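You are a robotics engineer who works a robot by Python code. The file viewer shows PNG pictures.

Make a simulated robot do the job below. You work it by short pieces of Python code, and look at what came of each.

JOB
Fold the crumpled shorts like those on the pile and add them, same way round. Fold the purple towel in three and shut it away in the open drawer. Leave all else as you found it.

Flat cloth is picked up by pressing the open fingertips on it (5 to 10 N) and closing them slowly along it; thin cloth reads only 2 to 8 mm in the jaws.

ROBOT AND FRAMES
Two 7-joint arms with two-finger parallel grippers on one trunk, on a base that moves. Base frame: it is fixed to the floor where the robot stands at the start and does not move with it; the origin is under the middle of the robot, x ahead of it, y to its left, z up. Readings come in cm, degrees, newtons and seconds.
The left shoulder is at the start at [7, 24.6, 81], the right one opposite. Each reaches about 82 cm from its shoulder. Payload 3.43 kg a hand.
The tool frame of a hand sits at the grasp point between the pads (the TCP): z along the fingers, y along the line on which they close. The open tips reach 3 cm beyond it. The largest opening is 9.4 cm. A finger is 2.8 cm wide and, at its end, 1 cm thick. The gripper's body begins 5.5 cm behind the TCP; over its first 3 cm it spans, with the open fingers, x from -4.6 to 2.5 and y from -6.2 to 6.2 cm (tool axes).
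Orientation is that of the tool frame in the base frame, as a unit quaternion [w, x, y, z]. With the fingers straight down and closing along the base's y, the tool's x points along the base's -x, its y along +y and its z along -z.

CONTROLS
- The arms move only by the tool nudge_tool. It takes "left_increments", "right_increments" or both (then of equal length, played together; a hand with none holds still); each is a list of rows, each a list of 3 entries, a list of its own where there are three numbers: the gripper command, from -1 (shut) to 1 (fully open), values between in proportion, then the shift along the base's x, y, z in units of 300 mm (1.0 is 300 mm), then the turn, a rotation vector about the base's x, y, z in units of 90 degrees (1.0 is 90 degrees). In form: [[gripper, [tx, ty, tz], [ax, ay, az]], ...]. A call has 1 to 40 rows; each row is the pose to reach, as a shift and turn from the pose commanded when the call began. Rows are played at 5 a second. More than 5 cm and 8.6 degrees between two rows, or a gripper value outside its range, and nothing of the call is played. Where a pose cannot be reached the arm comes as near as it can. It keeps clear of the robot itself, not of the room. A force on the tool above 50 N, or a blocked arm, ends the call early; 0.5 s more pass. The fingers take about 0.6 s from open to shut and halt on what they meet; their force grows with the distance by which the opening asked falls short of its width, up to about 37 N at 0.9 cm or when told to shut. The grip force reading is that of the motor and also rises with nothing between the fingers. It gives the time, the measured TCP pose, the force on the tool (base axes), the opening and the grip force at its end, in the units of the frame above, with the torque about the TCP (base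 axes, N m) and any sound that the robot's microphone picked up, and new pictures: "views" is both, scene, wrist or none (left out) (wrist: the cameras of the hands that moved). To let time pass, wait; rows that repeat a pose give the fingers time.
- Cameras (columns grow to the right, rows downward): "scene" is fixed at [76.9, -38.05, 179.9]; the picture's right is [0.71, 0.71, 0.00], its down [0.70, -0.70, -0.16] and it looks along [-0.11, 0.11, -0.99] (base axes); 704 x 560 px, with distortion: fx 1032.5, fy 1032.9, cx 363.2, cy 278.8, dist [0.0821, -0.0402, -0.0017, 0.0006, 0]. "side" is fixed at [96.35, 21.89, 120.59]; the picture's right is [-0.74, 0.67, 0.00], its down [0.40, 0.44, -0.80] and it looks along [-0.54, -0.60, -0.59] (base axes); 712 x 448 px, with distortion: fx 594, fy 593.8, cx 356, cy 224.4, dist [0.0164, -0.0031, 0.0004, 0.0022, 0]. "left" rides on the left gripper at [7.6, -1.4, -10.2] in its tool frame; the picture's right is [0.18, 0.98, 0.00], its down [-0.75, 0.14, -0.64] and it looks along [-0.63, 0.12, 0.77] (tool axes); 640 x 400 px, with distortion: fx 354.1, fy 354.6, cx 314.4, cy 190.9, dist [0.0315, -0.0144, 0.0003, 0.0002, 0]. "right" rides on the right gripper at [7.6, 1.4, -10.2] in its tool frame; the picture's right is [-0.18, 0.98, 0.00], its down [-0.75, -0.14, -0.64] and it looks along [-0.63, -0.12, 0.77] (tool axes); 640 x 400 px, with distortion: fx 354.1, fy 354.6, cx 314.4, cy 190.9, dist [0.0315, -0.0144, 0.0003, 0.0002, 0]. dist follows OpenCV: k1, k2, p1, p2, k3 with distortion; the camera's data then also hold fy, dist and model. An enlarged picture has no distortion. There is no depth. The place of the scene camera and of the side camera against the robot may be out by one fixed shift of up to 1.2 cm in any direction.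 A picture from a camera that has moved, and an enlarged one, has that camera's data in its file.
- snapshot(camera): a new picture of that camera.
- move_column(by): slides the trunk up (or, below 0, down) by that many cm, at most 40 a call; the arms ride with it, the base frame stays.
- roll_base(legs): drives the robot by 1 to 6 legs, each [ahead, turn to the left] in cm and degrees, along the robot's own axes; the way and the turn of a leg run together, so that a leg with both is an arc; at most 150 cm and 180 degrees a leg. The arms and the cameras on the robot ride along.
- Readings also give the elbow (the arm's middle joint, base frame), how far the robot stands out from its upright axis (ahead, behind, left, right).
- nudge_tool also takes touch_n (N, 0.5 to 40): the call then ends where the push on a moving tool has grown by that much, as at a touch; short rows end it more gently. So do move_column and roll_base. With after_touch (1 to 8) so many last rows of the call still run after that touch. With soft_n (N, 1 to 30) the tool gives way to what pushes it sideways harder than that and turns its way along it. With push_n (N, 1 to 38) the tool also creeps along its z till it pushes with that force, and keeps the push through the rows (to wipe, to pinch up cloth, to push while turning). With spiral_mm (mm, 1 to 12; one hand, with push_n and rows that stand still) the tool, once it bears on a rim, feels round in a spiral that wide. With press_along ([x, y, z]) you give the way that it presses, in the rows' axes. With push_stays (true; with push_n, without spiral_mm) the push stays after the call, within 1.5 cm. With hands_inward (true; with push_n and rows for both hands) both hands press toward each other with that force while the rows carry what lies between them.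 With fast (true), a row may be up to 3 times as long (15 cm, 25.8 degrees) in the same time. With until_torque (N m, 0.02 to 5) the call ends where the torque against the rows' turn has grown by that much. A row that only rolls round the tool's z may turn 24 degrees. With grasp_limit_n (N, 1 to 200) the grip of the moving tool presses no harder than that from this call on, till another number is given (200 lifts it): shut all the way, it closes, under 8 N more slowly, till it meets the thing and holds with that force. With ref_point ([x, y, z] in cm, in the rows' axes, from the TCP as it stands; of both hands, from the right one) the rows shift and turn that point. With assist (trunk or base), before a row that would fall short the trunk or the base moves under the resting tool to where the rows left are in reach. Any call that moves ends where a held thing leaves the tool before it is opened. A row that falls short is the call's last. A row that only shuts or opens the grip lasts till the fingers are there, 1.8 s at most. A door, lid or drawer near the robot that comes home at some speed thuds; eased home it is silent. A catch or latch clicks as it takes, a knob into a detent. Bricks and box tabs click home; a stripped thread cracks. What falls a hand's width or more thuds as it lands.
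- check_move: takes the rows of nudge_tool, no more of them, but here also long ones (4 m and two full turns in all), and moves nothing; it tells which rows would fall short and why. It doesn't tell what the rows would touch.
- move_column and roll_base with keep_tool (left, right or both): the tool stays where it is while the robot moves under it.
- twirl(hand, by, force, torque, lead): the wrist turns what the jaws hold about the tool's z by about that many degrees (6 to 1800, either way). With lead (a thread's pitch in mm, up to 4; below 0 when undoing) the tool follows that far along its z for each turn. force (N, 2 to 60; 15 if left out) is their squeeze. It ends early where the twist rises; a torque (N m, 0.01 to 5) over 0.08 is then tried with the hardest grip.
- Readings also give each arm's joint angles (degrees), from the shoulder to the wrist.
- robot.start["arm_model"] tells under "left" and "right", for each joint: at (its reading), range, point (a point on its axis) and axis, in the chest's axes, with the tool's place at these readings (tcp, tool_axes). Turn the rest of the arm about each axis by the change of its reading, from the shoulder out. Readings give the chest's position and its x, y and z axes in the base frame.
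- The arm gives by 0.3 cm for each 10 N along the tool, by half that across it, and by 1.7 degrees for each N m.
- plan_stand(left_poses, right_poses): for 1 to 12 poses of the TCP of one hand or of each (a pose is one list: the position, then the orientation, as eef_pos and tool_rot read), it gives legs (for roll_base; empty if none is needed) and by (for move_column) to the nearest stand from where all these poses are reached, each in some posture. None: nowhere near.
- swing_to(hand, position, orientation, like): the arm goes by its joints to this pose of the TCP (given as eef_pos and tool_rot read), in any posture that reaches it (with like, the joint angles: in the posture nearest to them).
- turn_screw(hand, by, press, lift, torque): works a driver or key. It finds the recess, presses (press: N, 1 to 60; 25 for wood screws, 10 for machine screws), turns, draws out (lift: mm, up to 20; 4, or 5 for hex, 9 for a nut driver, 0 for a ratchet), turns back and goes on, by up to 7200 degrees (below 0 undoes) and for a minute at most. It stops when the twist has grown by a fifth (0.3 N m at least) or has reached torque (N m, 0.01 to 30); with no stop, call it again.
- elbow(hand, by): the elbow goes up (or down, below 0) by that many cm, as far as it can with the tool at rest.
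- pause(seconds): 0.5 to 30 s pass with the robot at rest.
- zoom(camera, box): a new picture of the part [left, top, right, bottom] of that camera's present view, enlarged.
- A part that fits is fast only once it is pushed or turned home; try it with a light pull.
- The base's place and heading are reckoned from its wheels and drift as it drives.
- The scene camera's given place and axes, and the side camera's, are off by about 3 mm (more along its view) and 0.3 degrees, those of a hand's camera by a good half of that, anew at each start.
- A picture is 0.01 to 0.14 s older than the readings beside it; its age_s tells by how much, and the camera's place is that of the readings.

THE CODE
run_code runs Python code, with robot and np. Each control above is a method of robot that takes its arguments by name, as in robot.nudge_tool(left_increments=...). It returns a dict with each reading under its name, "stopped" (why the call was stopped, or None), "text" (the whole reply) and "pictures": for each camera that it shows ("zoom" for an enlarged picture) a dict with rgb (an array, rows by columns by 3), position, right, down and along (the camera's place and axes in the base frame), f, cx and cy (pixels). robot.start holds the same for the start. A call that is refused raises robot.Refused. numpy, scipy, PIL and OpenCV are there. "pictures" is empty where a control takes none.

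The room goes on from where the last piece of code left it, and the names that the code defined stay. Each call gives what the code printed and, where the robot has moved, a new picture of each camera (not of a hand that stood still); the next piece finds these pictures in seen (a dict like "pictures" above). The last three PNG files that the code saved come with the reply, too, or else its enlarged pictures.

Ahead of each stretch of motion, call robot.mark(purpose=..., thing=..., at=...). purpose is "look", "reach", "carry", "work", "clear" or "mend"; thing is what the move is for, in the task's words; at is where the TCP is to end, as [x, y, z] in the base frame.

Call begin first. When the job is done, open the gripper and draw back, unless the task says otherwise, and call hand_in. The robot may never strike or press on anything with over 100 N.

Request:
begin()

```text
The code runs in /workdir/runs/start0.
time: 0.0
left_eef_pos: [42.28, -3.04, 81.17]
left_tool_rot: [0.0, 0.0, 1.0, 0.0]
left_ft_force: [0.0, 0.0, 0.0]
left_ft_torque: [0.0, 0.0, 0.0]
left_width: 9.4
left_finger_force: 0.1
left_joint angles: [128.9, 12.7, 78.6, 89.0, 92.8, 108.8, -142.6]
left_elbow: [29.9, 28.1, 98.7]
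right_eef_pos: [43.26, -37.75, 81.23]
right_tool_rot: [0.002, 0.003, 1.0, 0.001]
right_ft_force: [0.0, 0.0, 0.0]
right_ft_torque: [0.0, 0.0, 0.0]
right_width: 9.4
right_finger_force: 0.0
right_joint angles: [162.4, -18.9, -37.4, 104.5, 52.4, -87.8, -15.6]
right_elbow: [17.7, -17.0, 106.9]
trunk travel left (down, up): [-39.0, 45.0]
robot x, y, heading: [0.17, -0.27, 0.1]
stands out: [48.0, 27.0, 35.0, 44.0]
chest position: [0.01, -0.01, 80.98]
chest axes: [[1.0, 0.0, -0.0001], [0.0, 1.0, 0.0001], [0.0001, -0.0001, 1.0]]
at 0 s; pictures: scene, right, left, side
```

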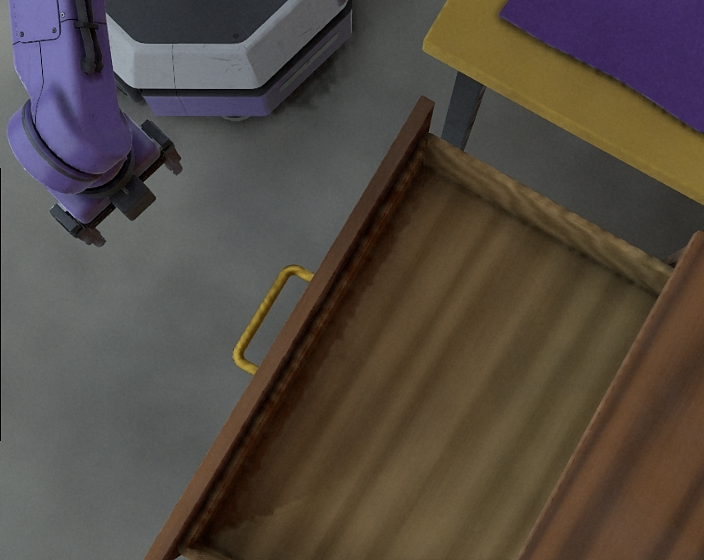

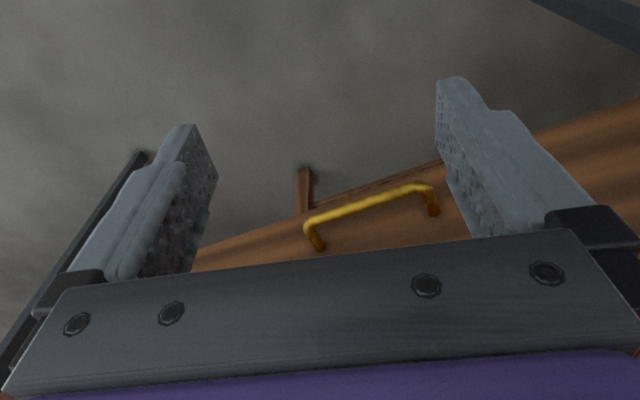

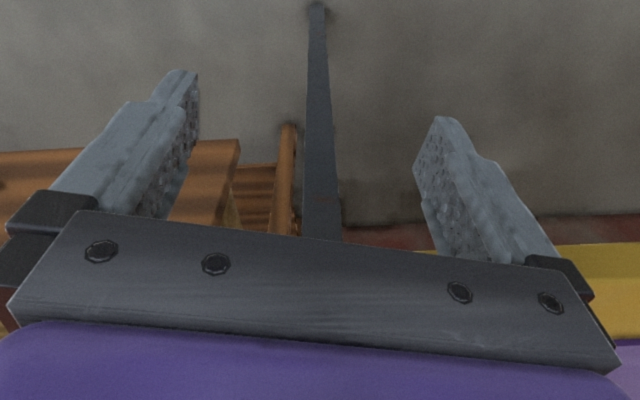

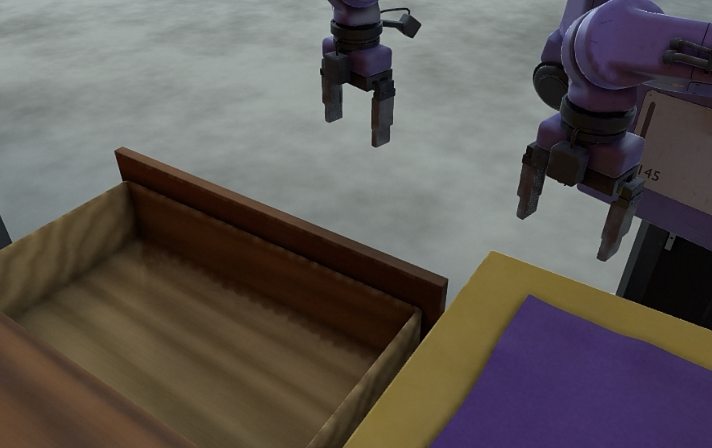

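```python
import json
print(robot.start.keys())
for k,v in robot.start.items():
    if k not in('pictures','text'): print(k, v)
for c,p in robot.start['pictures'].items():
    print(c, {k:(v if k!='rgb' else v.shape) for k,v in p.items()})
print([m for m in dir(robot) if not m.startswith('_')])
```

```text
dict_keys(['stopped', 'text', 'time', 'left_eef_pos', 'left_tool_rot', 'left_ft_force', 'left_ft_torque', 'left_width', 'left_finger_force', 'left_joint angles', 'left_elbow', 'right_eef_pos', 'right_tool_rot', 'right_ft_force', 'right_ft_torque', 'right_width', 'right_finger_force', 'right_joint angles', 'right_elbow', 'trunk travel left (down, up)', 'robot x, y, heading', 'stands out', 'chest position', 'chest axes', 'pictures', 'arm_model'])
stopped None
time 0.0
left_eef_pos [42.28, -3.04, 81.17]
left_tool_rot [0.0, 0.0, 1.0, 0.0]
left_ft_force [0.0, 0.0, 0.0]
left_ft_torque [0.0, 0.0, 0.0]
left_width 9.4
left_finger_force 0.1
left_joint angles [128.9, 12.7, 78.6, 89.0, 92.8, 108.8, -142.6]
left_elbow [29.9, 28.1, 98.7]
right_eef_pos [43.26, -37.75, 81.23]
right_tool_rot [0.002, 0.003, 1.0, 0.001]
right_ft_force [0.0, 0.0, 0.0]
right_ft_torque [0.0, 0.0, 0.0]
right_width 9.4
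right_finger_force 0.0
right_joint angles [162.4, -18.9, -37.4, 104.5, 52.4, -87.8, -15.6]
right_elbow [17.7, -17.0, 106.9]
trunk travel left (down, up) [-39.0, 45.0]
robot x, y, heading [0.17, -0.27, 0.1]
stands out [48.0, 27.0, 35.0, 44.0]
chest position [0.01, -0.01, 80.98]
chest axes [[1.0, 0.0, -0.0001], [0.0, 1.0, 0.0001], [0.0001, -0.0001, 1.0]]
arm_model {'left': {'at': [128.86, 12.66, 78.61, 89.03, 92.84, 108.77, -142.64], 'range': [[-66.0, 170.0], [-23.0, 147.0], [-147.0, 147.0], [2.0, 144.0], [-164.0, 164.0], [-164.0, 164.0], [-172.0, 172.0]], 'point': [[6.99, 17.71, 0.01], [6.99, 24.63, 0.01], [13.59, 26.54, 5.32], [29.85, 28.15, 17.68], [35.34, 18.65, 19.4], [42.26, -3.02, 19.21], [42.26, -3.02, 13.71]], 'axis': [[0.0, -1.0, 0.0001], [-0.6275, 0.0001, 0.7786], [-0.7597, -0.2193, -0.6122], [0.5814, 0.1927, -0.7905], [-0.3041, 0.9526, 0.0085], [0.5255, 0.6884, 0.5], [-0.0001, 0.0003, 1.0]], 'slides': [False, False, False, False, False, False, False], 'tcp': [42.26, -3.02, 0.21], 'tool_axes': [[-1.0, 0.0002, -0.0001], [0.0002, 1.0, -0.0003], [0.0001, -0.0003, -1.0]]}, 'right': {'at': [162.43, -18.88, -37.38, 104.51, 52.42, -87.81, -15.6], 'range': [[-66.0, 170.0], [-23.0, 147.0], [-147.0, 147.0], [2.0, 144.0], [-164.0, 164.0], [-164.0, 164.0], [-172.0, 172.0]], 'point': [[6.99, -17.7, 0.01], [6.99, -24.62, 0.01], [9.47, -21.81, 7.85], [17.68, -16.95, 25.97], [26.8, -23.27, 25.56], [43.16, -37.76, 19.27], [43.19, -37.76, 13.77]], 'axis': [[0.0, -1.0, 0.0001], [0.9534, 0.0, -0.3017], [0.2855, 0.3237, 0.9021], [0.5013, 0.7518, -0.4284], [0.7193, -0.6373, -0.2767], [-0.2351, -0.832, -0.5024], [0.0044, 0.0015, -1.0]], 'slides': [False, False, False, False, False, False, False], 'tcp': [43.24, -37.74, 0.27], 'tool_axes': [[-1.0, 0.0053, -0.0044], [0.0053, 1.0, 0.0015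], [0.0044, 0.0015, -1.0]]}}
scene {'position': array([ 76.9 , -38.05, 179.9 ]), 'right': array([0.7089, 0.7053, 0.    ]), 'down': array([ 0.6962, -0.6998, -0.1601]), 'along': array([-0.1129,  0.1135, -0.9871]), 'f': 1032.5, 'cx': 363.2, 'cy': 278.8, 'fy': 1032.9, 'dist': array([ 0.0821, -0.0402, -0.0017,  0.0006,  0.    ]), 'model': 'radial', 'age_s': 0.049, 'rgb': (560, 704, 3)}
right {'position': array([ 35.57, -36.24,  91.46]), 'right': array([0.1893, 0.9819, 0.0015]), 'down': array([ 0.751 , -0.1457,  0.6441]), 'along': array([ 0.6326, -0.1208, -0.765 ]), 'f': 354.1, 'cx': 314.4, 'cy': 190.9, 'fy': 354.6, 'dist': array([ 0.0315, -0.0144,  0.0003,  0.0002,  0.    ]), 'model': 'radial', 'age_s': 0.035, 'rgb': (400, 640, 3)}
left {'position': array([34.59, -4.43, 91.36]), 'right': array([-1.839e-01,  9.830e-01, -3.000e-04]), 'down': array([0.7547, 0.1414, 0.6407]), 'along': array([ 0.6298,  0.1175, -0.7677]), 'f': 354.1, 'cx': 314.4, 'cy': 190.9, 'fy': 354.6, 'dist': array([ 0.0315, -0.0144,  0.0003,  0.0002,  0.    ]), 'model': 'radial', 'age_s': 0.039, 'rgb': (400, 640, 3)}
side {'position': array([ 96.35,  21.89, 120.59]), 'right': array([-0.7441,  0.668 ,  0.    ]), 'down': array([ 0.3971,  0.4424, -0.8041]), 'along': array([-0.5372, -0.5984, -0.5945]), 'f': 594.0, 'cx': 356.0, 'cy': 224.4, 'fy': 593.8, 'dist': array([ 0.0164, -0.0031,  0.0004,  0.0022,  0.    ]), 'model': 'radial', 'age_s': 0.045, 'rgb': (448, 712, 3)}
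['Refused', 'start']
at 0 s; pictures: none, as the robot has not moved
```

```python
import cv2
from PIL import Image
from scipy.spatial.transform import Rotation as R
np.set_printoptions(precision=2,suppress=True,linewidth=150)
def K(p): return np.array([[p['f'],0,p['cx']],[0,p.get('fy',p['f']),p['cy']],[0,0,1.]])
def Dd(p): 
    d=p.get('dist',None)
    return np.zeros(5) if d is None else np.array(d,float)
def ray(p,u,v):
    n=cv2.undistortPoints(np.array([[[u,v]]],float),K(p),Dd(p))[0,0]
    d=n[0]*np.array(p['right'])+n[1]*np.array(p['down'])+np.array(p['along'])
    return np.array(p['position'],float),d/np.linalg.norm(d)
def onz(p,u,v,z):
    o,d=ray(p,u,v); return o+d*(z-o[2])/d[2]
def tri(*obs):
    A=np.zeros((3,3));b=np.zeros(3);rs=[]
    for p,u,v in obs:
        o,d=ray(p,u,v);M=np.eye(3)-np.outer(d,d);A+=M;b+=M@o;rs.append((o,M))
    x=np.linalg.solve(A,b)
    return x,[round(float(np.linalg.norm(M@(x-o))),2) for o,M in rs]
def proj(p,X):
    X=np.atleast_2d(np.array(X,float))-np.array(p['position'])
    c=np.stack([X@np.array(p['right']),X@np.array(p['down']),X@np.array(p['along'])],1)
    uv,_=cv2.projectPoints(c,np.zeros(3),np.zeros(3),K(p),Dd(p))
    return uv[:,0]
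def save(p,name,s=1,box=None):
    im=p['rgb'] if isinstance(p,dict) else p
    im=Image.fromarray(np.asarray(im,np.uint8))
    if box: im=im.crop(box)
    if s!=1: im=im.resize((int(im.width*s),int(im.height*s)),Image.LANCZOS)
    im.save(name)
S0=robot.start['pictures']
sc,sd=S0['scene'],S0['side']
print('table corner',tri((sc,423,46),(sd,492,251)))
print('towel corner',tri((sc,501,16),(sd,530,294)))
print('drawer front top corner',tri((sc,422,96),(sd,448,279)),tri((sc,434,102),(sd,446,282)))
print('drawer side top at front',tri((sc,429,134),(sd,421,310)))
print('drawer side top far front',tri((sc,182,548),(sd,125,181)))
print('drawer floor corner',tri((sc,222,527),(sd,137,237)))
save(sc,'a.png',2);save(sd,'b.png',2)
```

```text
table corner (array([52.82, -5.33, 80.47]), [0.3, 0.3])
towel corner (array([56.53,  1.91, 81.66]), [0.2, 0.2])
drawer front top corner (array([55.77, -8.14, 76.47]), [0.07, 0.07]) (array([57.  , -7.71, 76.96]), [0.3, 0.3])
drawer side top at front (array([58.41, -9.45, 72.44]), [0.11, 0.11])
drawer side top far front (array([ 71.26, -58.05,  72.46]), [0.23, 0.23])
drawer floor corner (array([ 72.47, -55.1 ,  64.14]), [0.42, 0.42])
at 0 s; pictures: a.png, b.png
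```

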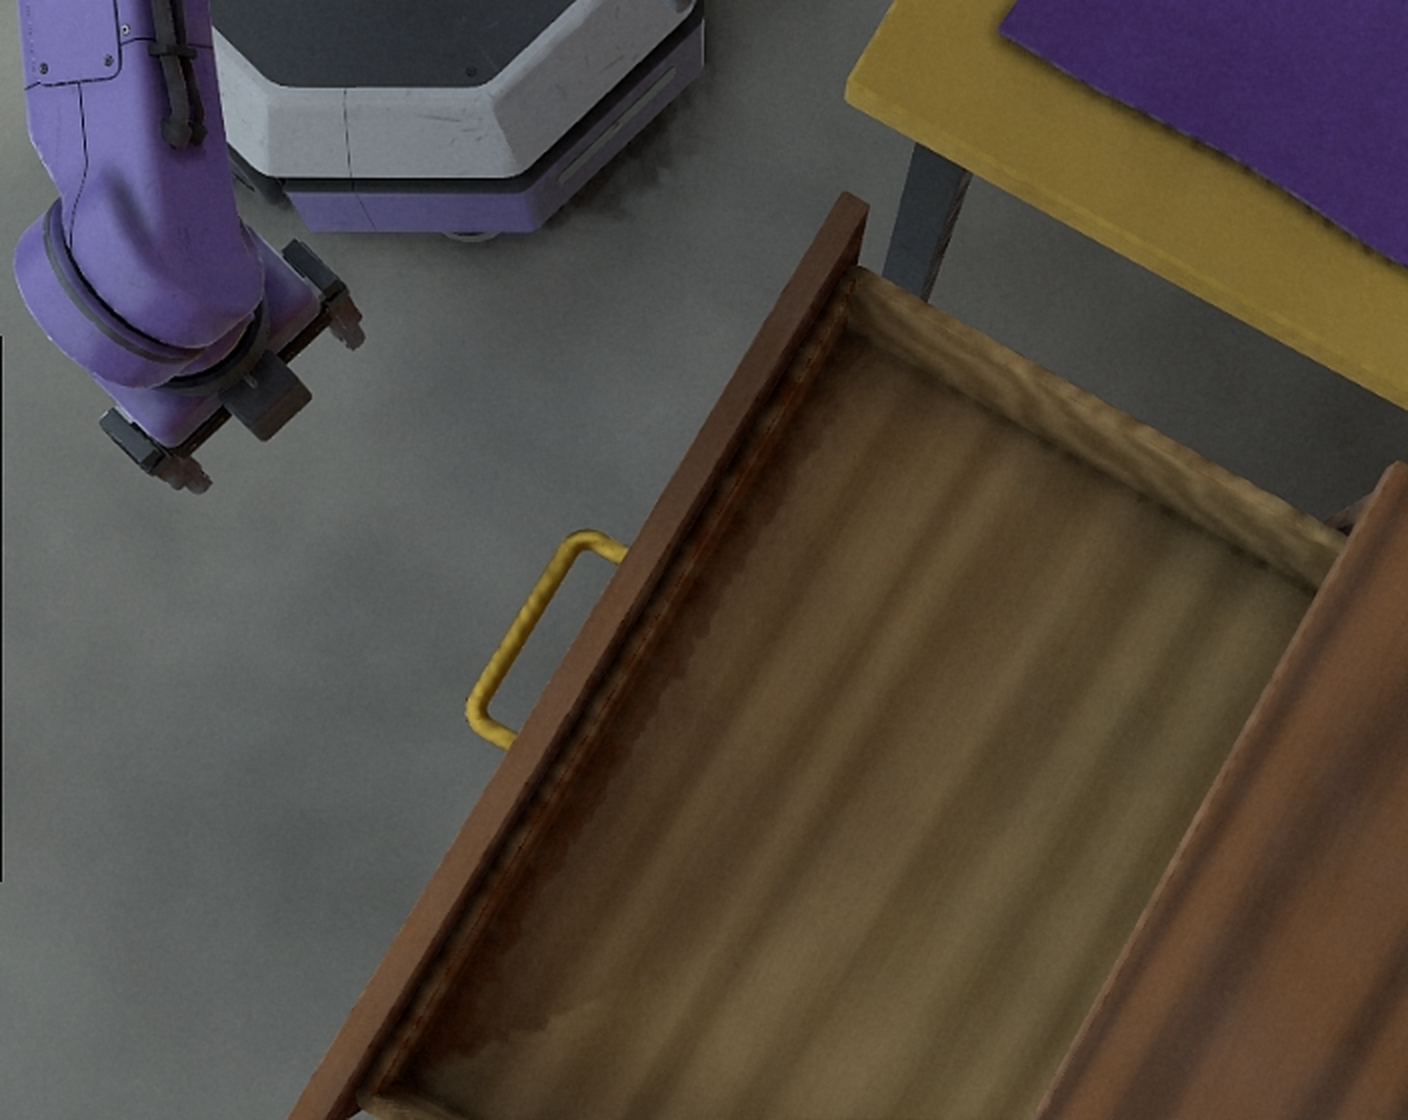

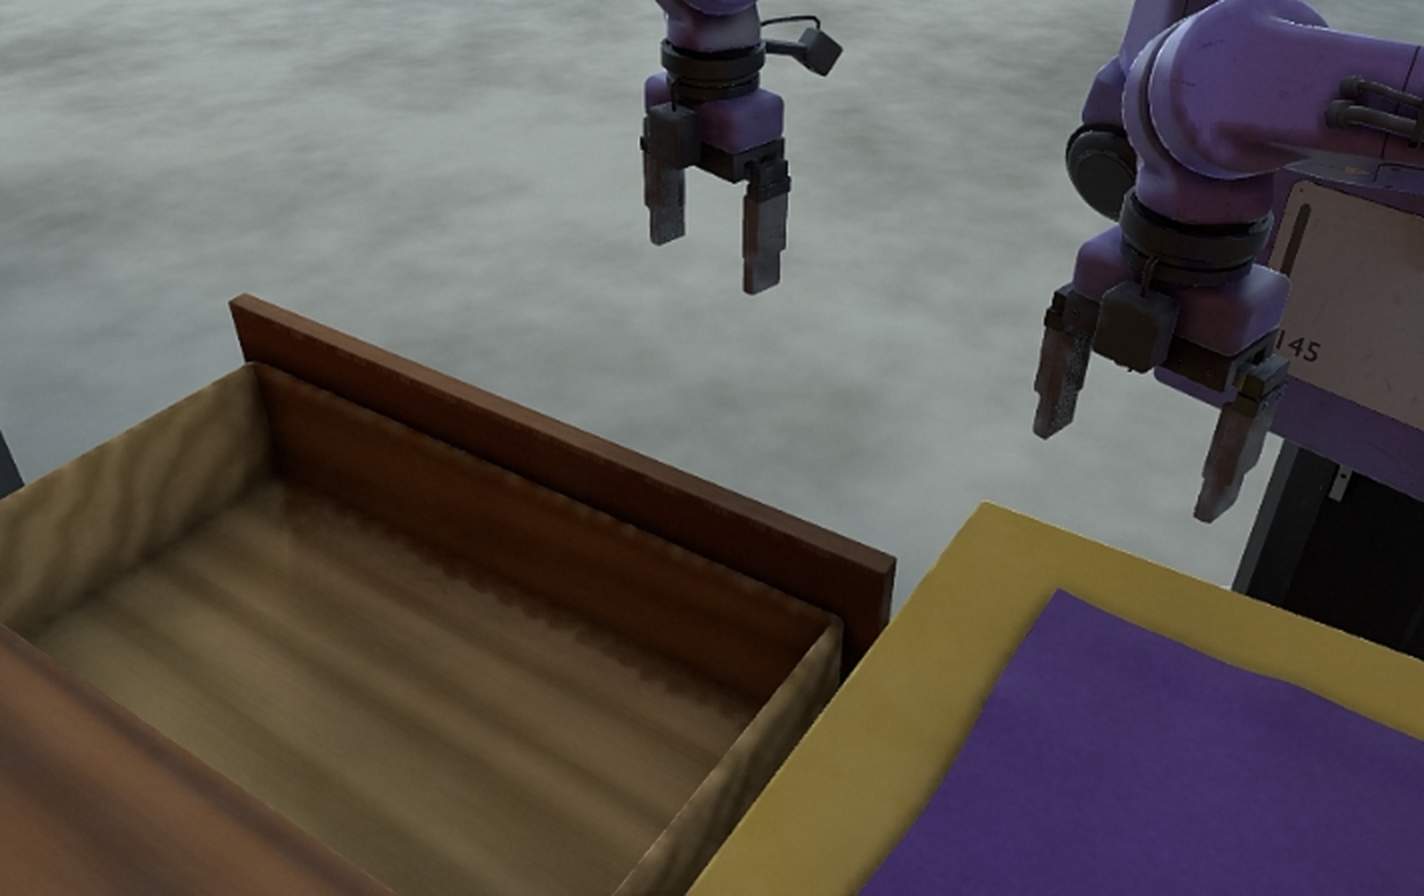

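```python
ST={}
def upd(r):
    for k,v in r.items():
        if k not in('pictures','text'): ST[k]=v
    return r
upd(robot.start)
def q2R(q): return R.from_quat([q[1],q[2],q[3],q[0]])
def R2q(r):
    x,y,z,w=r.as_quat(); return [float(w),float(x),float(y),float(z)]
def pose(h): return np.array(ST[h+'_eef_pos'],float), q2R(ST[h+'_tool_rot'])
def brief(r):
    print('stopped:',r.get('stopped'),'t',r.get('time'),'base',r.get('robot x, y, heading'),'chest',r.get('chest position'))
    for h in('left','right'):
        if h+'_eef_pos' in r: print(h,r[h+'_eef_pos'],r[h+'_tool_rot'],'F',r[h+'_ft_force'],'w',r[h+'_width'],'ff',r[h+'_finger_force'],'elb',r.get(h+'_elbow'),'J',r.get(h+'_joint angles'))
robot.mark(purpose='look',thing='the shorts and the pile',at=[42.3,-3,117])
r=upd(robot.move_column(by=36))
print(r['text'])
```

```text
time: 5.1
left_eef_pos: [42.29, -3.04, 117.09]
left_tool_rot: [0.0, 0.0, 1.0, 0.0]
left_ft_force: [-0.2, -0.2, -0.4]
left_ft_torque: [0.02, -0.03, -0.01]
left_width: 9.4
left_finger_force: 0.1
left_joint angles: [128.8, 12.7, 78.6, 89.1, 92.8, 108.7, -142.6]
left_elbow: [29.9, 28.09, 134.6]
right_eef_pos: [43.29, -37.75, 117.16]
right_tool_rot: [0.002, 0.003, 1.0, 0.001]
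right_ft_force: [-0.1, 0.1, 0.0]
right_ft_torque: [-0.03, -0.01, 0.0]
right_width: 9.4
right_finger_force: 0.1
right_joint angles: [162.4, -18.8, -37.3, 104.5, 52.4, -87.7, -15.6]
right_elbow: [17.7, -17.0, 142.9]
trunk travel left (down, up): [-75.0, 9.0]
robot x, y, heading: [0.17, -0.27, 0.1]
stands out: [48.0, 27.0, 35.0, 44.0]
chest position: [0.02, -0.01, 116.95]
chest axes: [[1.0, 0.0, -0.0002], [0.0, 1.0, 0.0001], [0.0002, -0.0001, 1.0]]
at 5 s; pictures: scene, right, left, side
```

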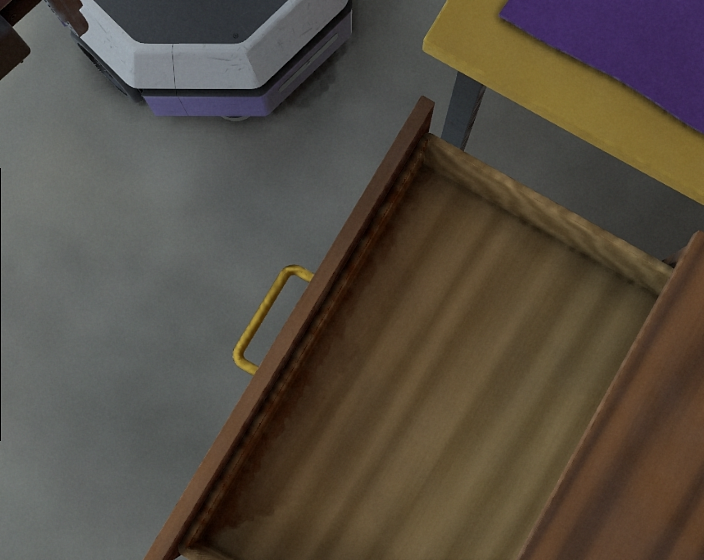

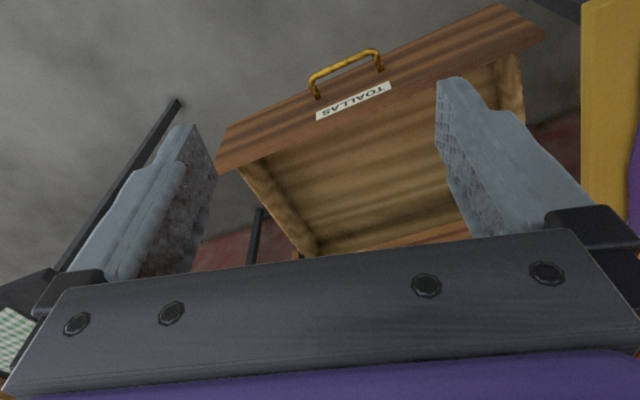

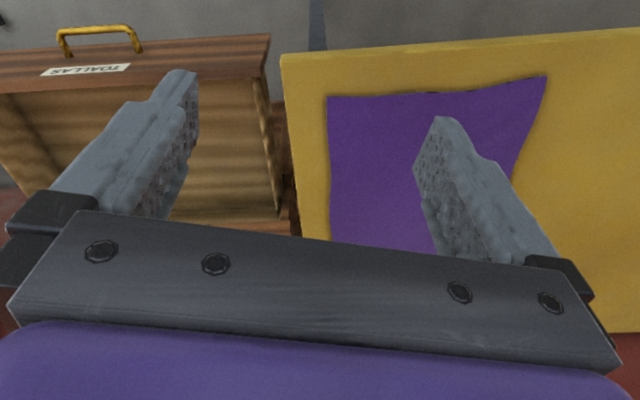

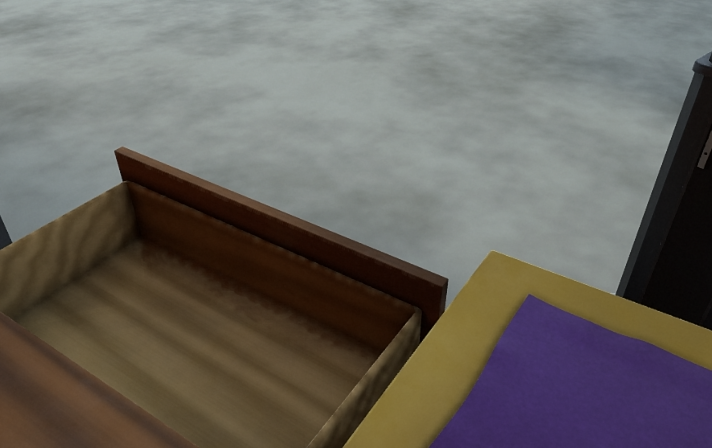

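```python
RD=R.from_quat([0,1,0,0])  # fingers down, tool x -> -x
def down(yaw=0,pitch=0,roll=0):
    # yaw about base z; pitch>0 swings the fingertips forward (along the yaw heading); roll>0 swings tips to the left
    return R.from_euler('z',yaw,degrees=True)*R.from_euler('x',roll,degrees=True)*R.from_euler('y',-pitch,degrees=True)*RD
CMD={}; G={'left':1.0,'right':1.0}
def sync(h=None):
    for k in ([h] if h else ['left','right']): CMD[k]=pose(k)
sync()
def gw(w): return float(np.clip(w/9.4*2-1,-1,1))
def build(paths,step=4.5,astep=8.0,nmin=None):
    # paths: {hand:[(pos,rot,grip),...]} same number of waypoints; None keeps the former value
    hs=list(paths); n=len(paths[hs[0]])
    cur={h:(CMD[h][0].copy(),CMD[h][1],G[h]) for h in hs}; out={h:[] for h in hs}
    for i in range(n):
        tg={};k=1
        for h in hs:
            w=list(paths[h][i])+[None]*3
            p=cur[h][0] if w[0] is None else np.array(w[0],float)
            r=cur[h][1] if w[1] is None else w[1]
            g=cur[h][2] if w[2] is None else w[2]
            tg[h]=(p,r,g)
            k=max(k,int(np.ceil(np.linalg.norm(p-cur[h][0])/step-1e-6)),int(np.ceil(np.degrees((r*cur[h][1].inv()).magnitude())/astep-1e-6)))
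        if nmin is not None: k=max(k,nmin[i] if hasattr(nmin,'__len__') else nmin)
        for h in hs:
            p0,r0,g0=cur[h];p,r,g=tg[h];dv=(r*r0.inv()).as_rotvec()
            for j in range(1,k+1):
                t=j/k; out[h].append((p0+(p-p0)*t,R.from_rotvec(dv*t)*r0,g0+(g-g0)*t))
            cur[h]=tg[h]
    return out
def torows(h,seq):
    p0,r0=CMD[h]; rows=[]; prev=np.zeros(3)
    for p,r,g in seq:
        rv=(r*r0.inv()).as_rotvec()
        a=np.linalg.norm(rv)
        if a>1e-6:
            alt=rv*(1-2*np.pi/a)
            if np.linalg.norm(alt-prev)<np.linalg.norm(rv-prev): rv=alt
        prev=rv
        rows.append([float(np.clip(g,-1,1)),[float(x) for x in (p-p0)/30],[float(x) for x in np.degrees(rv)/90]])
    return rows
def play(seqs,quiet=False,**kw):
    n=len(next(iter(seqs.values()))); r=None
    nch=int(np.ceil(n/40)); sz=int(np.ceil(n/nch))
    for s in range(0,n,sz):
        args={h+'_increments':torows(h,seqs[h][s:s+sz]) for h in seqs}
        r=upd(robot.nudge_tool(**args,**kw))
        for h in seqs:
            last=seqs[h][s:s+sz][-1]; G[h]=last[2]
            err=np.linalg.norm(pose(h)[0]-last[0])
            if r['stopped'] or err>0.8 or 'push_n' in kw or 'soft_n' in kw: sync(h)
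            else: CMD[h]=(last[0].copy(),last[1])
        if r['stopped']: break
    if not quiet: brief(r)
    return r
def go(left=None,right=None,step=4.5,astep=8.0,nmin=None,quiet=False,**kw):
    paths={h:p for h,p in(('left',left),('right',right)) if p is not None}
    return play(build(paths,step,astep,nmin),quiet=quiet,**kw)
def chk(left=None,right=None,step=4.5,astep=8.0):
    paths={h:p for h,p in(('left',left),('right',right)) if p is not None}
    s=build(paths,step,astep)
    n=len(next(iter(s.values())))
    idx=np.unique(np.linspace(0,n-1,min(n,40)).round().astype(int))
    r=robot.check_move(**{h+'_increments':torows(h,[s[h][i] for i in idx]) for h in s})
    print(r['text']); return r
L=[([36,22,136],down(20),1)];Rr=[([36,-52,136],down(-45),1)]
chk(L,Rr)
```

```text
left hand would fall short: row 8 (row 8: joint 1, 7 at its end (1 is at the shoulder); short by 1.2 cm and 1.0 degrees; another posture of the arm reaches the last pose; with assist the robot looks for a place from which the rows are in reach)
at 5 s; pictures: scene, side
```

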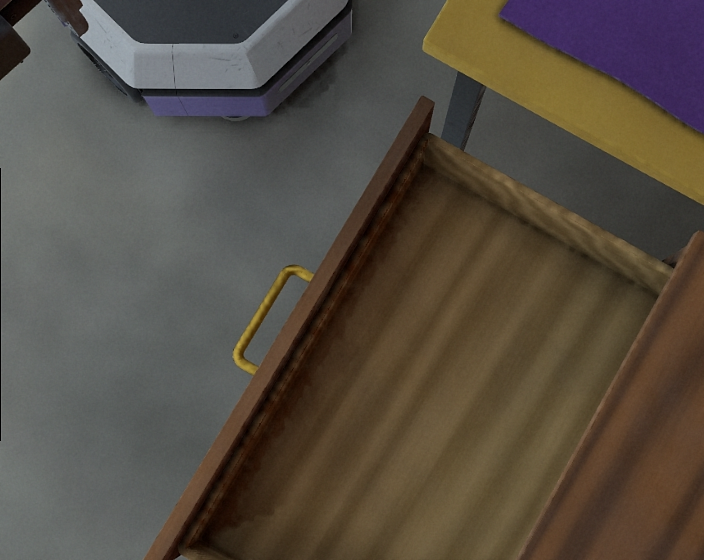

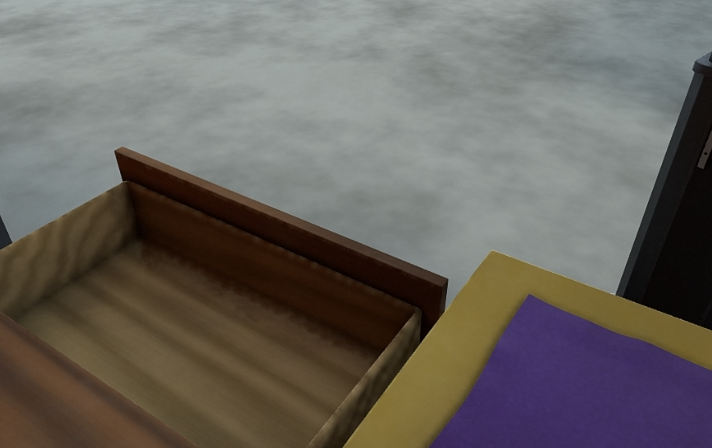

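```python
from scipy.optimize import least_squares
AM=robot.start['arm_model']
def fk(h,q,full=False):
    m=AM[h];Rm=np.eye(3);t=np.zeros(3);pts=[]
    for i in range(7):
        a=np.array(m['axis'][i]);a=a/np.linalg.norm(a);p=np.array(m['point'][i])
        pts.append(Rm@p+t)
        Ri=R.from_rotvec(a*np.radians(q[i]-m['at'][i])).as_matrix()
        t=Rm@(p-Ri@p)+t;Rm=Rm@Ri
    T=np.array(m['tool_axes']).T
    P=Rm@np.array(m['tcp'])+t
    return (P,R.from_matrix(Rm@T),np.array(pts)) if full else (P,R.from_matrix(Rm@T))
def ik(h,P,Rt,q0,wm=0.0):
    rg=np.array(AM[h]['range']);q0=np.clip(q0,rg[:,0]+.5,rg[:,1]-.5)
    mid=rg.mean(1);half=(rg[:,1]-rg[:,0])/2
    def f(q):
        p,r=fk(h,q)
        return np.r_[p-P,np.degrees((r*Rt.inv()).as_rotvec())*.5,(q-q0)*0.002,wm*((q-mid)/half)**3]
    s=least_squares(f,q0,bounds=(rg[:,0],rg[:,1]),max_nfev=60)
    return s.x,np.linalg.norm(s.fun[:6])
def margin(h,q):
    rg=np.array(AM[h]['range']);return np.minimum(q-rg[:,0],rg[:,1]-q)
def allik(h,P,Rt,n=14,seed=0):
    rg=np.array(AM[h]['range']);rs=np.random.RandomState(seed);out=[]
    for i in range(n):
        q,e=ik(h,P,Rt,rs.uniform(rg[:,0],rg[:,1])*.8,wm=0.3)
        if e<0.3 and not any(np.abs(q-o).max()<20 for o in out): out.append(q)
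    return out
for h,s in(('left',1),('right',-1)):
    for P in([45,s*15,-30],[55,s*20,-32]):
        print(h,P)
        for q in allik(h,np.array(P),down(0)): print('  ',q.round(),margin(h,q).min().round(),'elb',fk(h,q,True)[2][3].round())
```

```text
left [45, 15, -30]
   [ 101.   41.   59.  110.   69.   77. -135.] 34.0 elb [30. 42.  3.]
   [107.  38.  53. 110. -66. -71.  86.] 34.0 elb [31. 41.  5.]
   [135.  -7.  12. 110.  -1. -28.  28.] 16.0 elb [29. 20. 18.]
left [55, 20, -32]
   [  95.   37.   62.   85.   75.   77. -156.] 16.0 elb [32. 40.  1.]
   [102.  33.  50.  85. -56. -69.  64.] 56.0 elb [32. 38.  4.]
   [121.  -3.   5.  85.   6. -42.  19.] 20.0 elb [33. 23. 12.]
right [45, -15, -30]
   [ 101.   41.   59.  110.   69.   77. -135.] 34.0 elb [ 30. -42.   3.]
   [106.  38.  53. 110. -67. -72.  87.] 34.0 elb [ 31. -41.   5.]
   [135.  -7.  12. 110.  -1. -28.  28.] 16.0 elb [ 29. -20.  18.]
right [55, -20, -32]
   [  95.   37.   62.   85.   75.   77. -156.] 16.0 elb [ 32. -40.   1.]
   [102.  33.  50.  85. -56. -69.  64.] 56.0 elb [ 32. -38.   4.]
   [121.  -3.   5.  85.   6. -42.  19.] 20.0 elb [ 33. -23.  12.]
at 5 s; pictures: none, as the robot has not moved
```

```python
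def toch(P,Rt=None):
    C=np.array(ST['chest axes']).T; c=np.array(ST['chest position'])
    p=C.T@(np.array(P,float)-c)
    return p if Rt is None else (p,R.from_matrix(C.T)*Rt)
print(ST['chest axes'])
for tgt in ([34,-55,130],):
  for yaw in(-45,):
    P,Rt=toch(tgt,down(yaw,10))
    for q in allik('right',P,Rt): print('  ',q.round(),margin('right',q).min().round(),'elb',fk('right',q,True)[2][3].round())
chk(right=[([34,-55,130],down(-45,10),1)])
```

```text
[[1.0, 0.0, -0.0002], [0.0, 1.0, 0.0001], [0.0002, -0.0001, 1.0]]
   [ 160.  -10.  -70.   88.   57. -102.    9.] 10.0 elb [ 18. -22.  27.]
every row is in reach
at 5 s; pictures: scene, side
```

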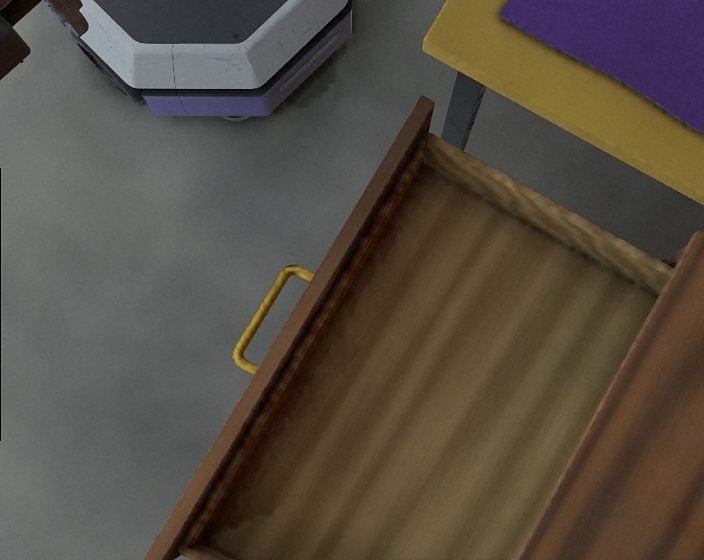

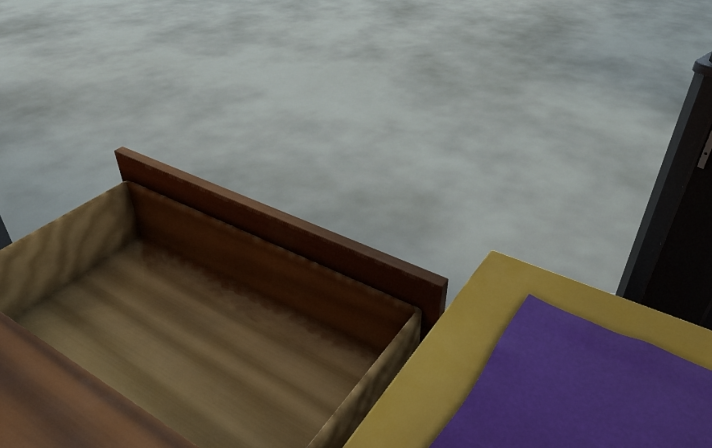

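```python
robot.mark(purpose='look',thing='the shorts and the pile',at=[34,-55,130])
r=go(right=[([34,-55,130],down(-45,20),1)])
```

```text
stopped: None t 7.4 base [0.17, -0.27, 0.1] chest [0.01, -0.0, 117.02]
left [42.29, -3.02, 117.14] [0.0, 0.0, 1.0, 0.0] F [0.0, 0.3, -0.6] w 9.4 ff 0.0 elb [29.9, 28.2, 134.7] J [128.8, 12.7, 78.6, 89.1, 92.8, 108.7, -142.6]
right [33.96, -54.98, 130.1] [0.161, 0.377, 0.91, -0.067] F [-1.1, -1.1, -0.1] w 9.4 ff 0.1 elb [15.9, -19.8, 144.3] J [164.0, -15.1, -69.3, 96.8, 53.7, -86.8, 1.1]
at 7 s; pictures: scene, right, side
```

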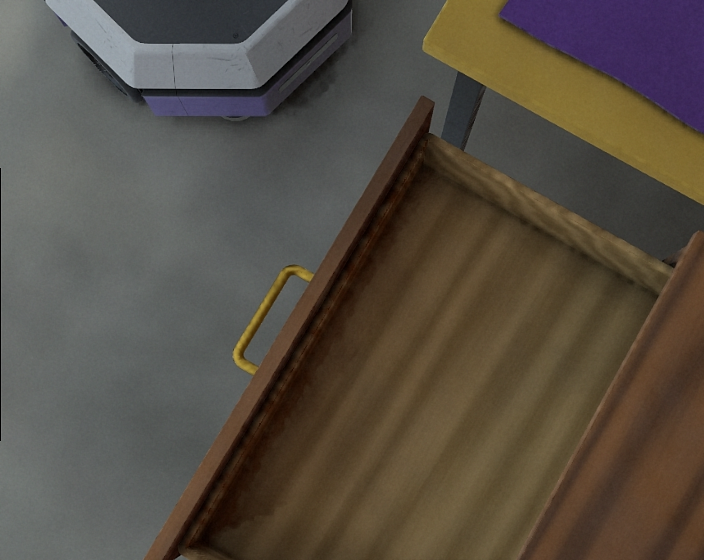

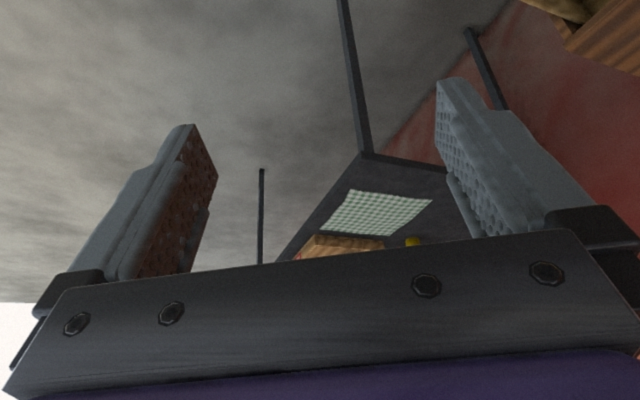

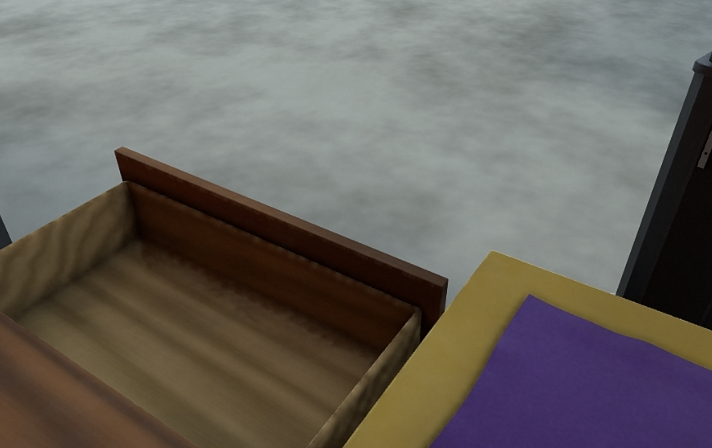

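```python
pR1=seen['right']
z=robot.zoom(camera='right',box=[260,140,460,270])
for uv in[(361,152),(261,169),(468,28)]: print(onz(pR1,*uv,0),onz(pR1,*uv,75),onz(pR1,*uv,90))
```

```text
[ 167.48 -177.89    0.  ] [  90.83 -105.93   75.  ] [ 75.5  -91.53  90.  ]
[ 120.3  -227.76    0.  ] [  69.47 -128.51   75.  ] [  59.3  -108.66   90.  ]
[147.5  -84.48   0.  ] [ 81.78 -63.62  75.  ] [ 68.64 -59.45  90.  ]
at 7 s; pictures: 010_zoom.png
```

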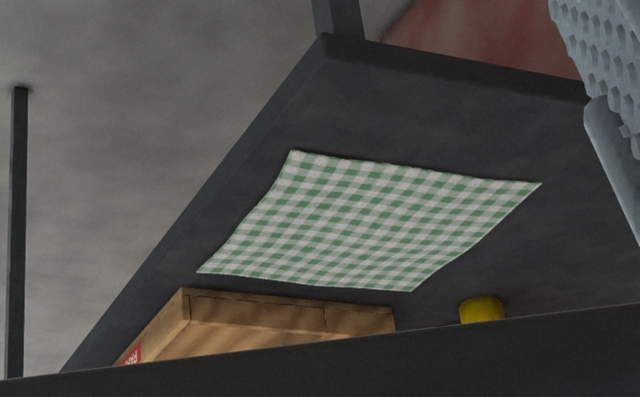

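```python
for tgt,yaw,pit in (([36,28,128],40,20),([40,28,125],40,20),([38,35,125],45,25)):
    P,Rt=toch(tgt,down(yaw,pit));print(tgt)
    for q in allik('left',P,Rt,n=24): print('  ',q.round(),margin('left',q).min().round(),'elb',fk('left',q,True)[2][3].round())
    chk(left=[(tgt,down(yaw,pit),1)])
```

```text
[36, 28, 128]
   [ 160.   62.   68.  118.   56.  148. -149.] 10.0 elb [13. 49. 15.]
   [ 162.   61.   66.  118.   -4. -146.  149.] 8.0 elb [13. 49. 15.]
   [ -11.  121. -122.  118.   65.  140. -145.] 24.0 elb [12. 48. 16.]
   [  -2.  124. -133.  118.  -10. -131.  134.] 14.0 elb [10. 47. 18.]
every row is in reach
[40, 28, 125]
   [ 152.   61.   69.  116.   57.  139. -144.] 18.0 elb [16. 49. 14.]
   [ 153.   61.   68.  116.  -17. -138.  142.] 17.0 elb [16. 49. 14.]
   [ -21.  121. -120.  116.   63.  133. -141.] 26.0 elb [14. 48. 15.]
   [ -19.  121. -122.  116.  -19. -131.  136.] 25.0 elb [14. 48. 16.]
every row is in reach
[38, 35, 125]
   [ 161.   72.   61.  121.   39.  151. -157.] 9.0 elb [12. 51. 10.]
   [ 159.   73.   64.  121.  -15. -153.  150.] 11.0 elb [12. 51. 10.]
   [  -8.  110. -130.  121.   48.  143. -151.] 17.0 elb [11. 51. 12.]
   [  -9.  110. -130.  121.  -20. -143.  141.] 17.0 elb [11. 51. 12.]
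every row is in reach
at 7 s; pictures: scene, side
```

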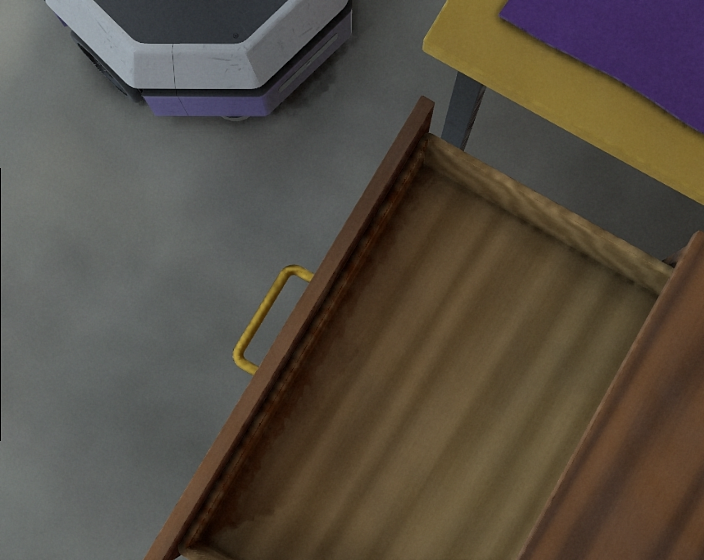

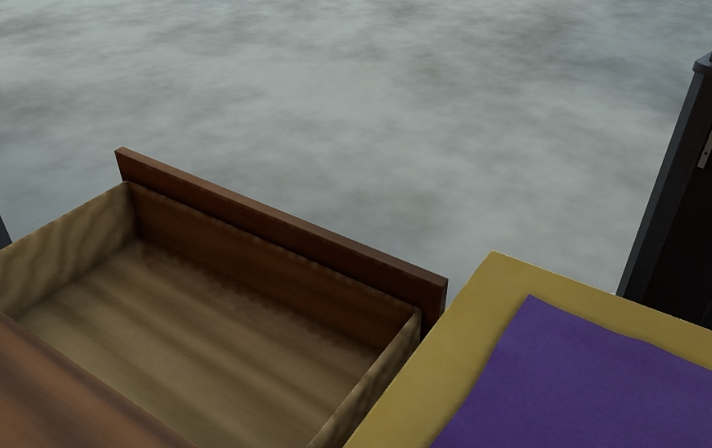

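```python
pL0=seen.get('left')
robot.mark(purpose='look',thing='the shorts and the pile',at=[38,30,126])
r=go(left=[([38,30,126],down(42,18),1)])
```

```text
stopped: None t 9.8 base [0.17, -0.27, 0.1] chest [0.03, -0.07, 116.95]
left [38.03, 29.9, 126.09] [0.146, -0.354, 0.922, 0.055] F [-0.2, -0.3, -0.4] w 9.4 ff 0.0 elb [13.1, 49.3, 131.2] J [162.5, 63.0, 59.8, 116.5, 59.4, 141.2, -146.8]
right [33.99, -55.06, 130.04] [0.161, 0.376, 0.91, -0.066] F [-1.0, -1.3, -0.2] w 9.4 ff 0.1 elb [15.9, -19.8, 144.2] J [164.0, -15.0, -69.2, 96.6, 53.7, -86.9, 1.2]
at 10 s; pictures: scene, left, side
```

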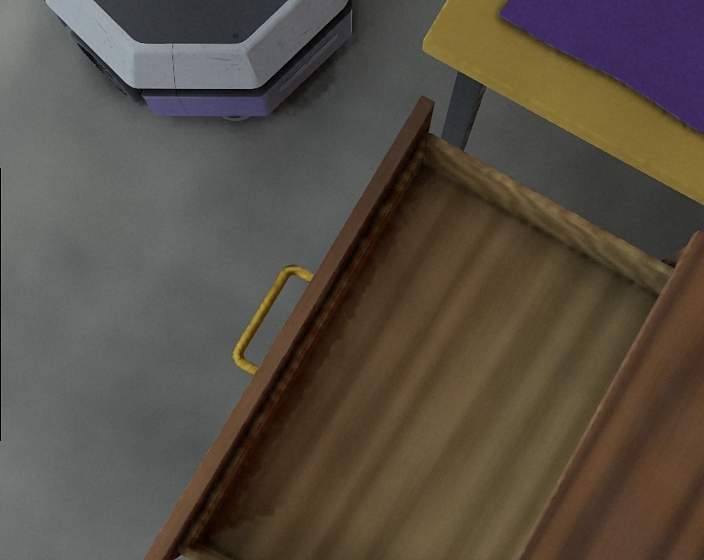

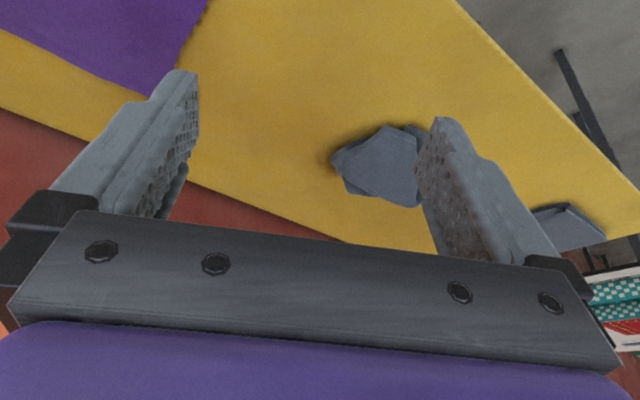

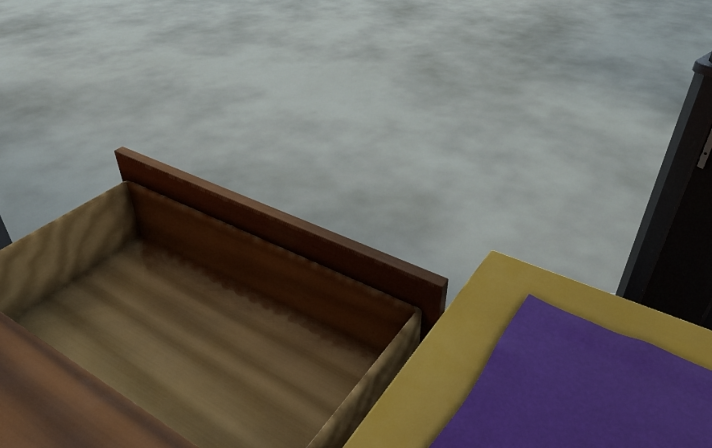

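```python
pL1=seen['left']
ZT=81.0
def topview(p,x0,x1,y0,y1,z=None,s=8,frame=None,grid=10,name=None):
    # picture: up = +x, left = +y (of frame=(origin2d,yawdeg) or the base)
    z=ZT if z is None else z
    xs=np.arange(x1,x0,-1/s);ys=np.arange(y1,y0,-1/s)
    X,Y=np.meshgrid(xs,ys,indexing='ij')
    if frame is not None:
        o,a=frame;a=np.radians(a);X,Y=o[0]+X*np.cos(a)-Y*np.sin(a),o[1]+X*np.sin(a)+Y*np.cos(a)
    P=np.stack([X,Y,np.full_like(X,z)],-1).reshape(-1,3)-np.array(p['position'])
    c=np.stack([P@np.array(p['right']),P@np.array(p['down']),P@np.array(p['along'])],1)
    xn,yn=c[:,0]/c[:,2],c[:,1]/c[:,2];r2=xn*xn+yn*yn;k=Dd(p)
    rad=1+k[0]*r2+k[1]*r2*r2
    u=(xn*rad+2*k[2]*xn*yn+k[3]*(r2+2*xn*xn))*p['f']+p['cx'];v=(yn*rad+k[2]*(r2+2*yn*yn)+2*k[3]*xn*yn)*p.get('fy',p['f'])+p['cy']
    bad=(c[:,2]<1)|(r2>1.8);u[bad]=-9;v[bad]=-9
    im=cv2.remap(np.ascontiguousarray(p['rgb']),u.reshape(X.shape).astype(np.float32),v.reshape(X.shape).astype(np.float32),cv2.INTER_CUBIC)
    if grid:
        ov=im.copy()
        for x in np.arange(np.ceil(x0/grid)*grid,x1,grid):
            r_=int(round((x1-x)*s));cv2.line(ov,(0,r_),(im.shape[1],r_),(255,255,255),1)
        for y in np.arange(np.ceil(y0/grid)*grid,y1,grid):
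            c_=int(round((y1-y)*s));cv2.line(ov,(c_,0),(c_,im.shape[0]),(255,255,255),1)
        im=cv2.addWeighted(ov,.25,im,.75,0)
        for x in np.arange(np.ceil(x0/grid)*grid,x1,grid): cv2.putText(im,'%g'%x,(2,int((x1-x)*s)-2),0,.45,(0,255,255),1)
        for y in np.arange(np.ceil(y0/grid)*grid,y1,grid): cv2.putText(im,'%g'%y,(int((y1-y)*s)+2,12),0,.45,(0,255,255),1)
    if name: Image.fromarray(im).save(name)
    return im
topview(pL1,-10,120,-20,200,s=5,name='a.png')
z=robot.zoom(camera='left',box=[320,100,640,300]);save(z['pictures']['zoom'],'b.png',1.5)
print(pL0 is None)
```

```text
False
at 10 s; pictures: a.png, b.png
```

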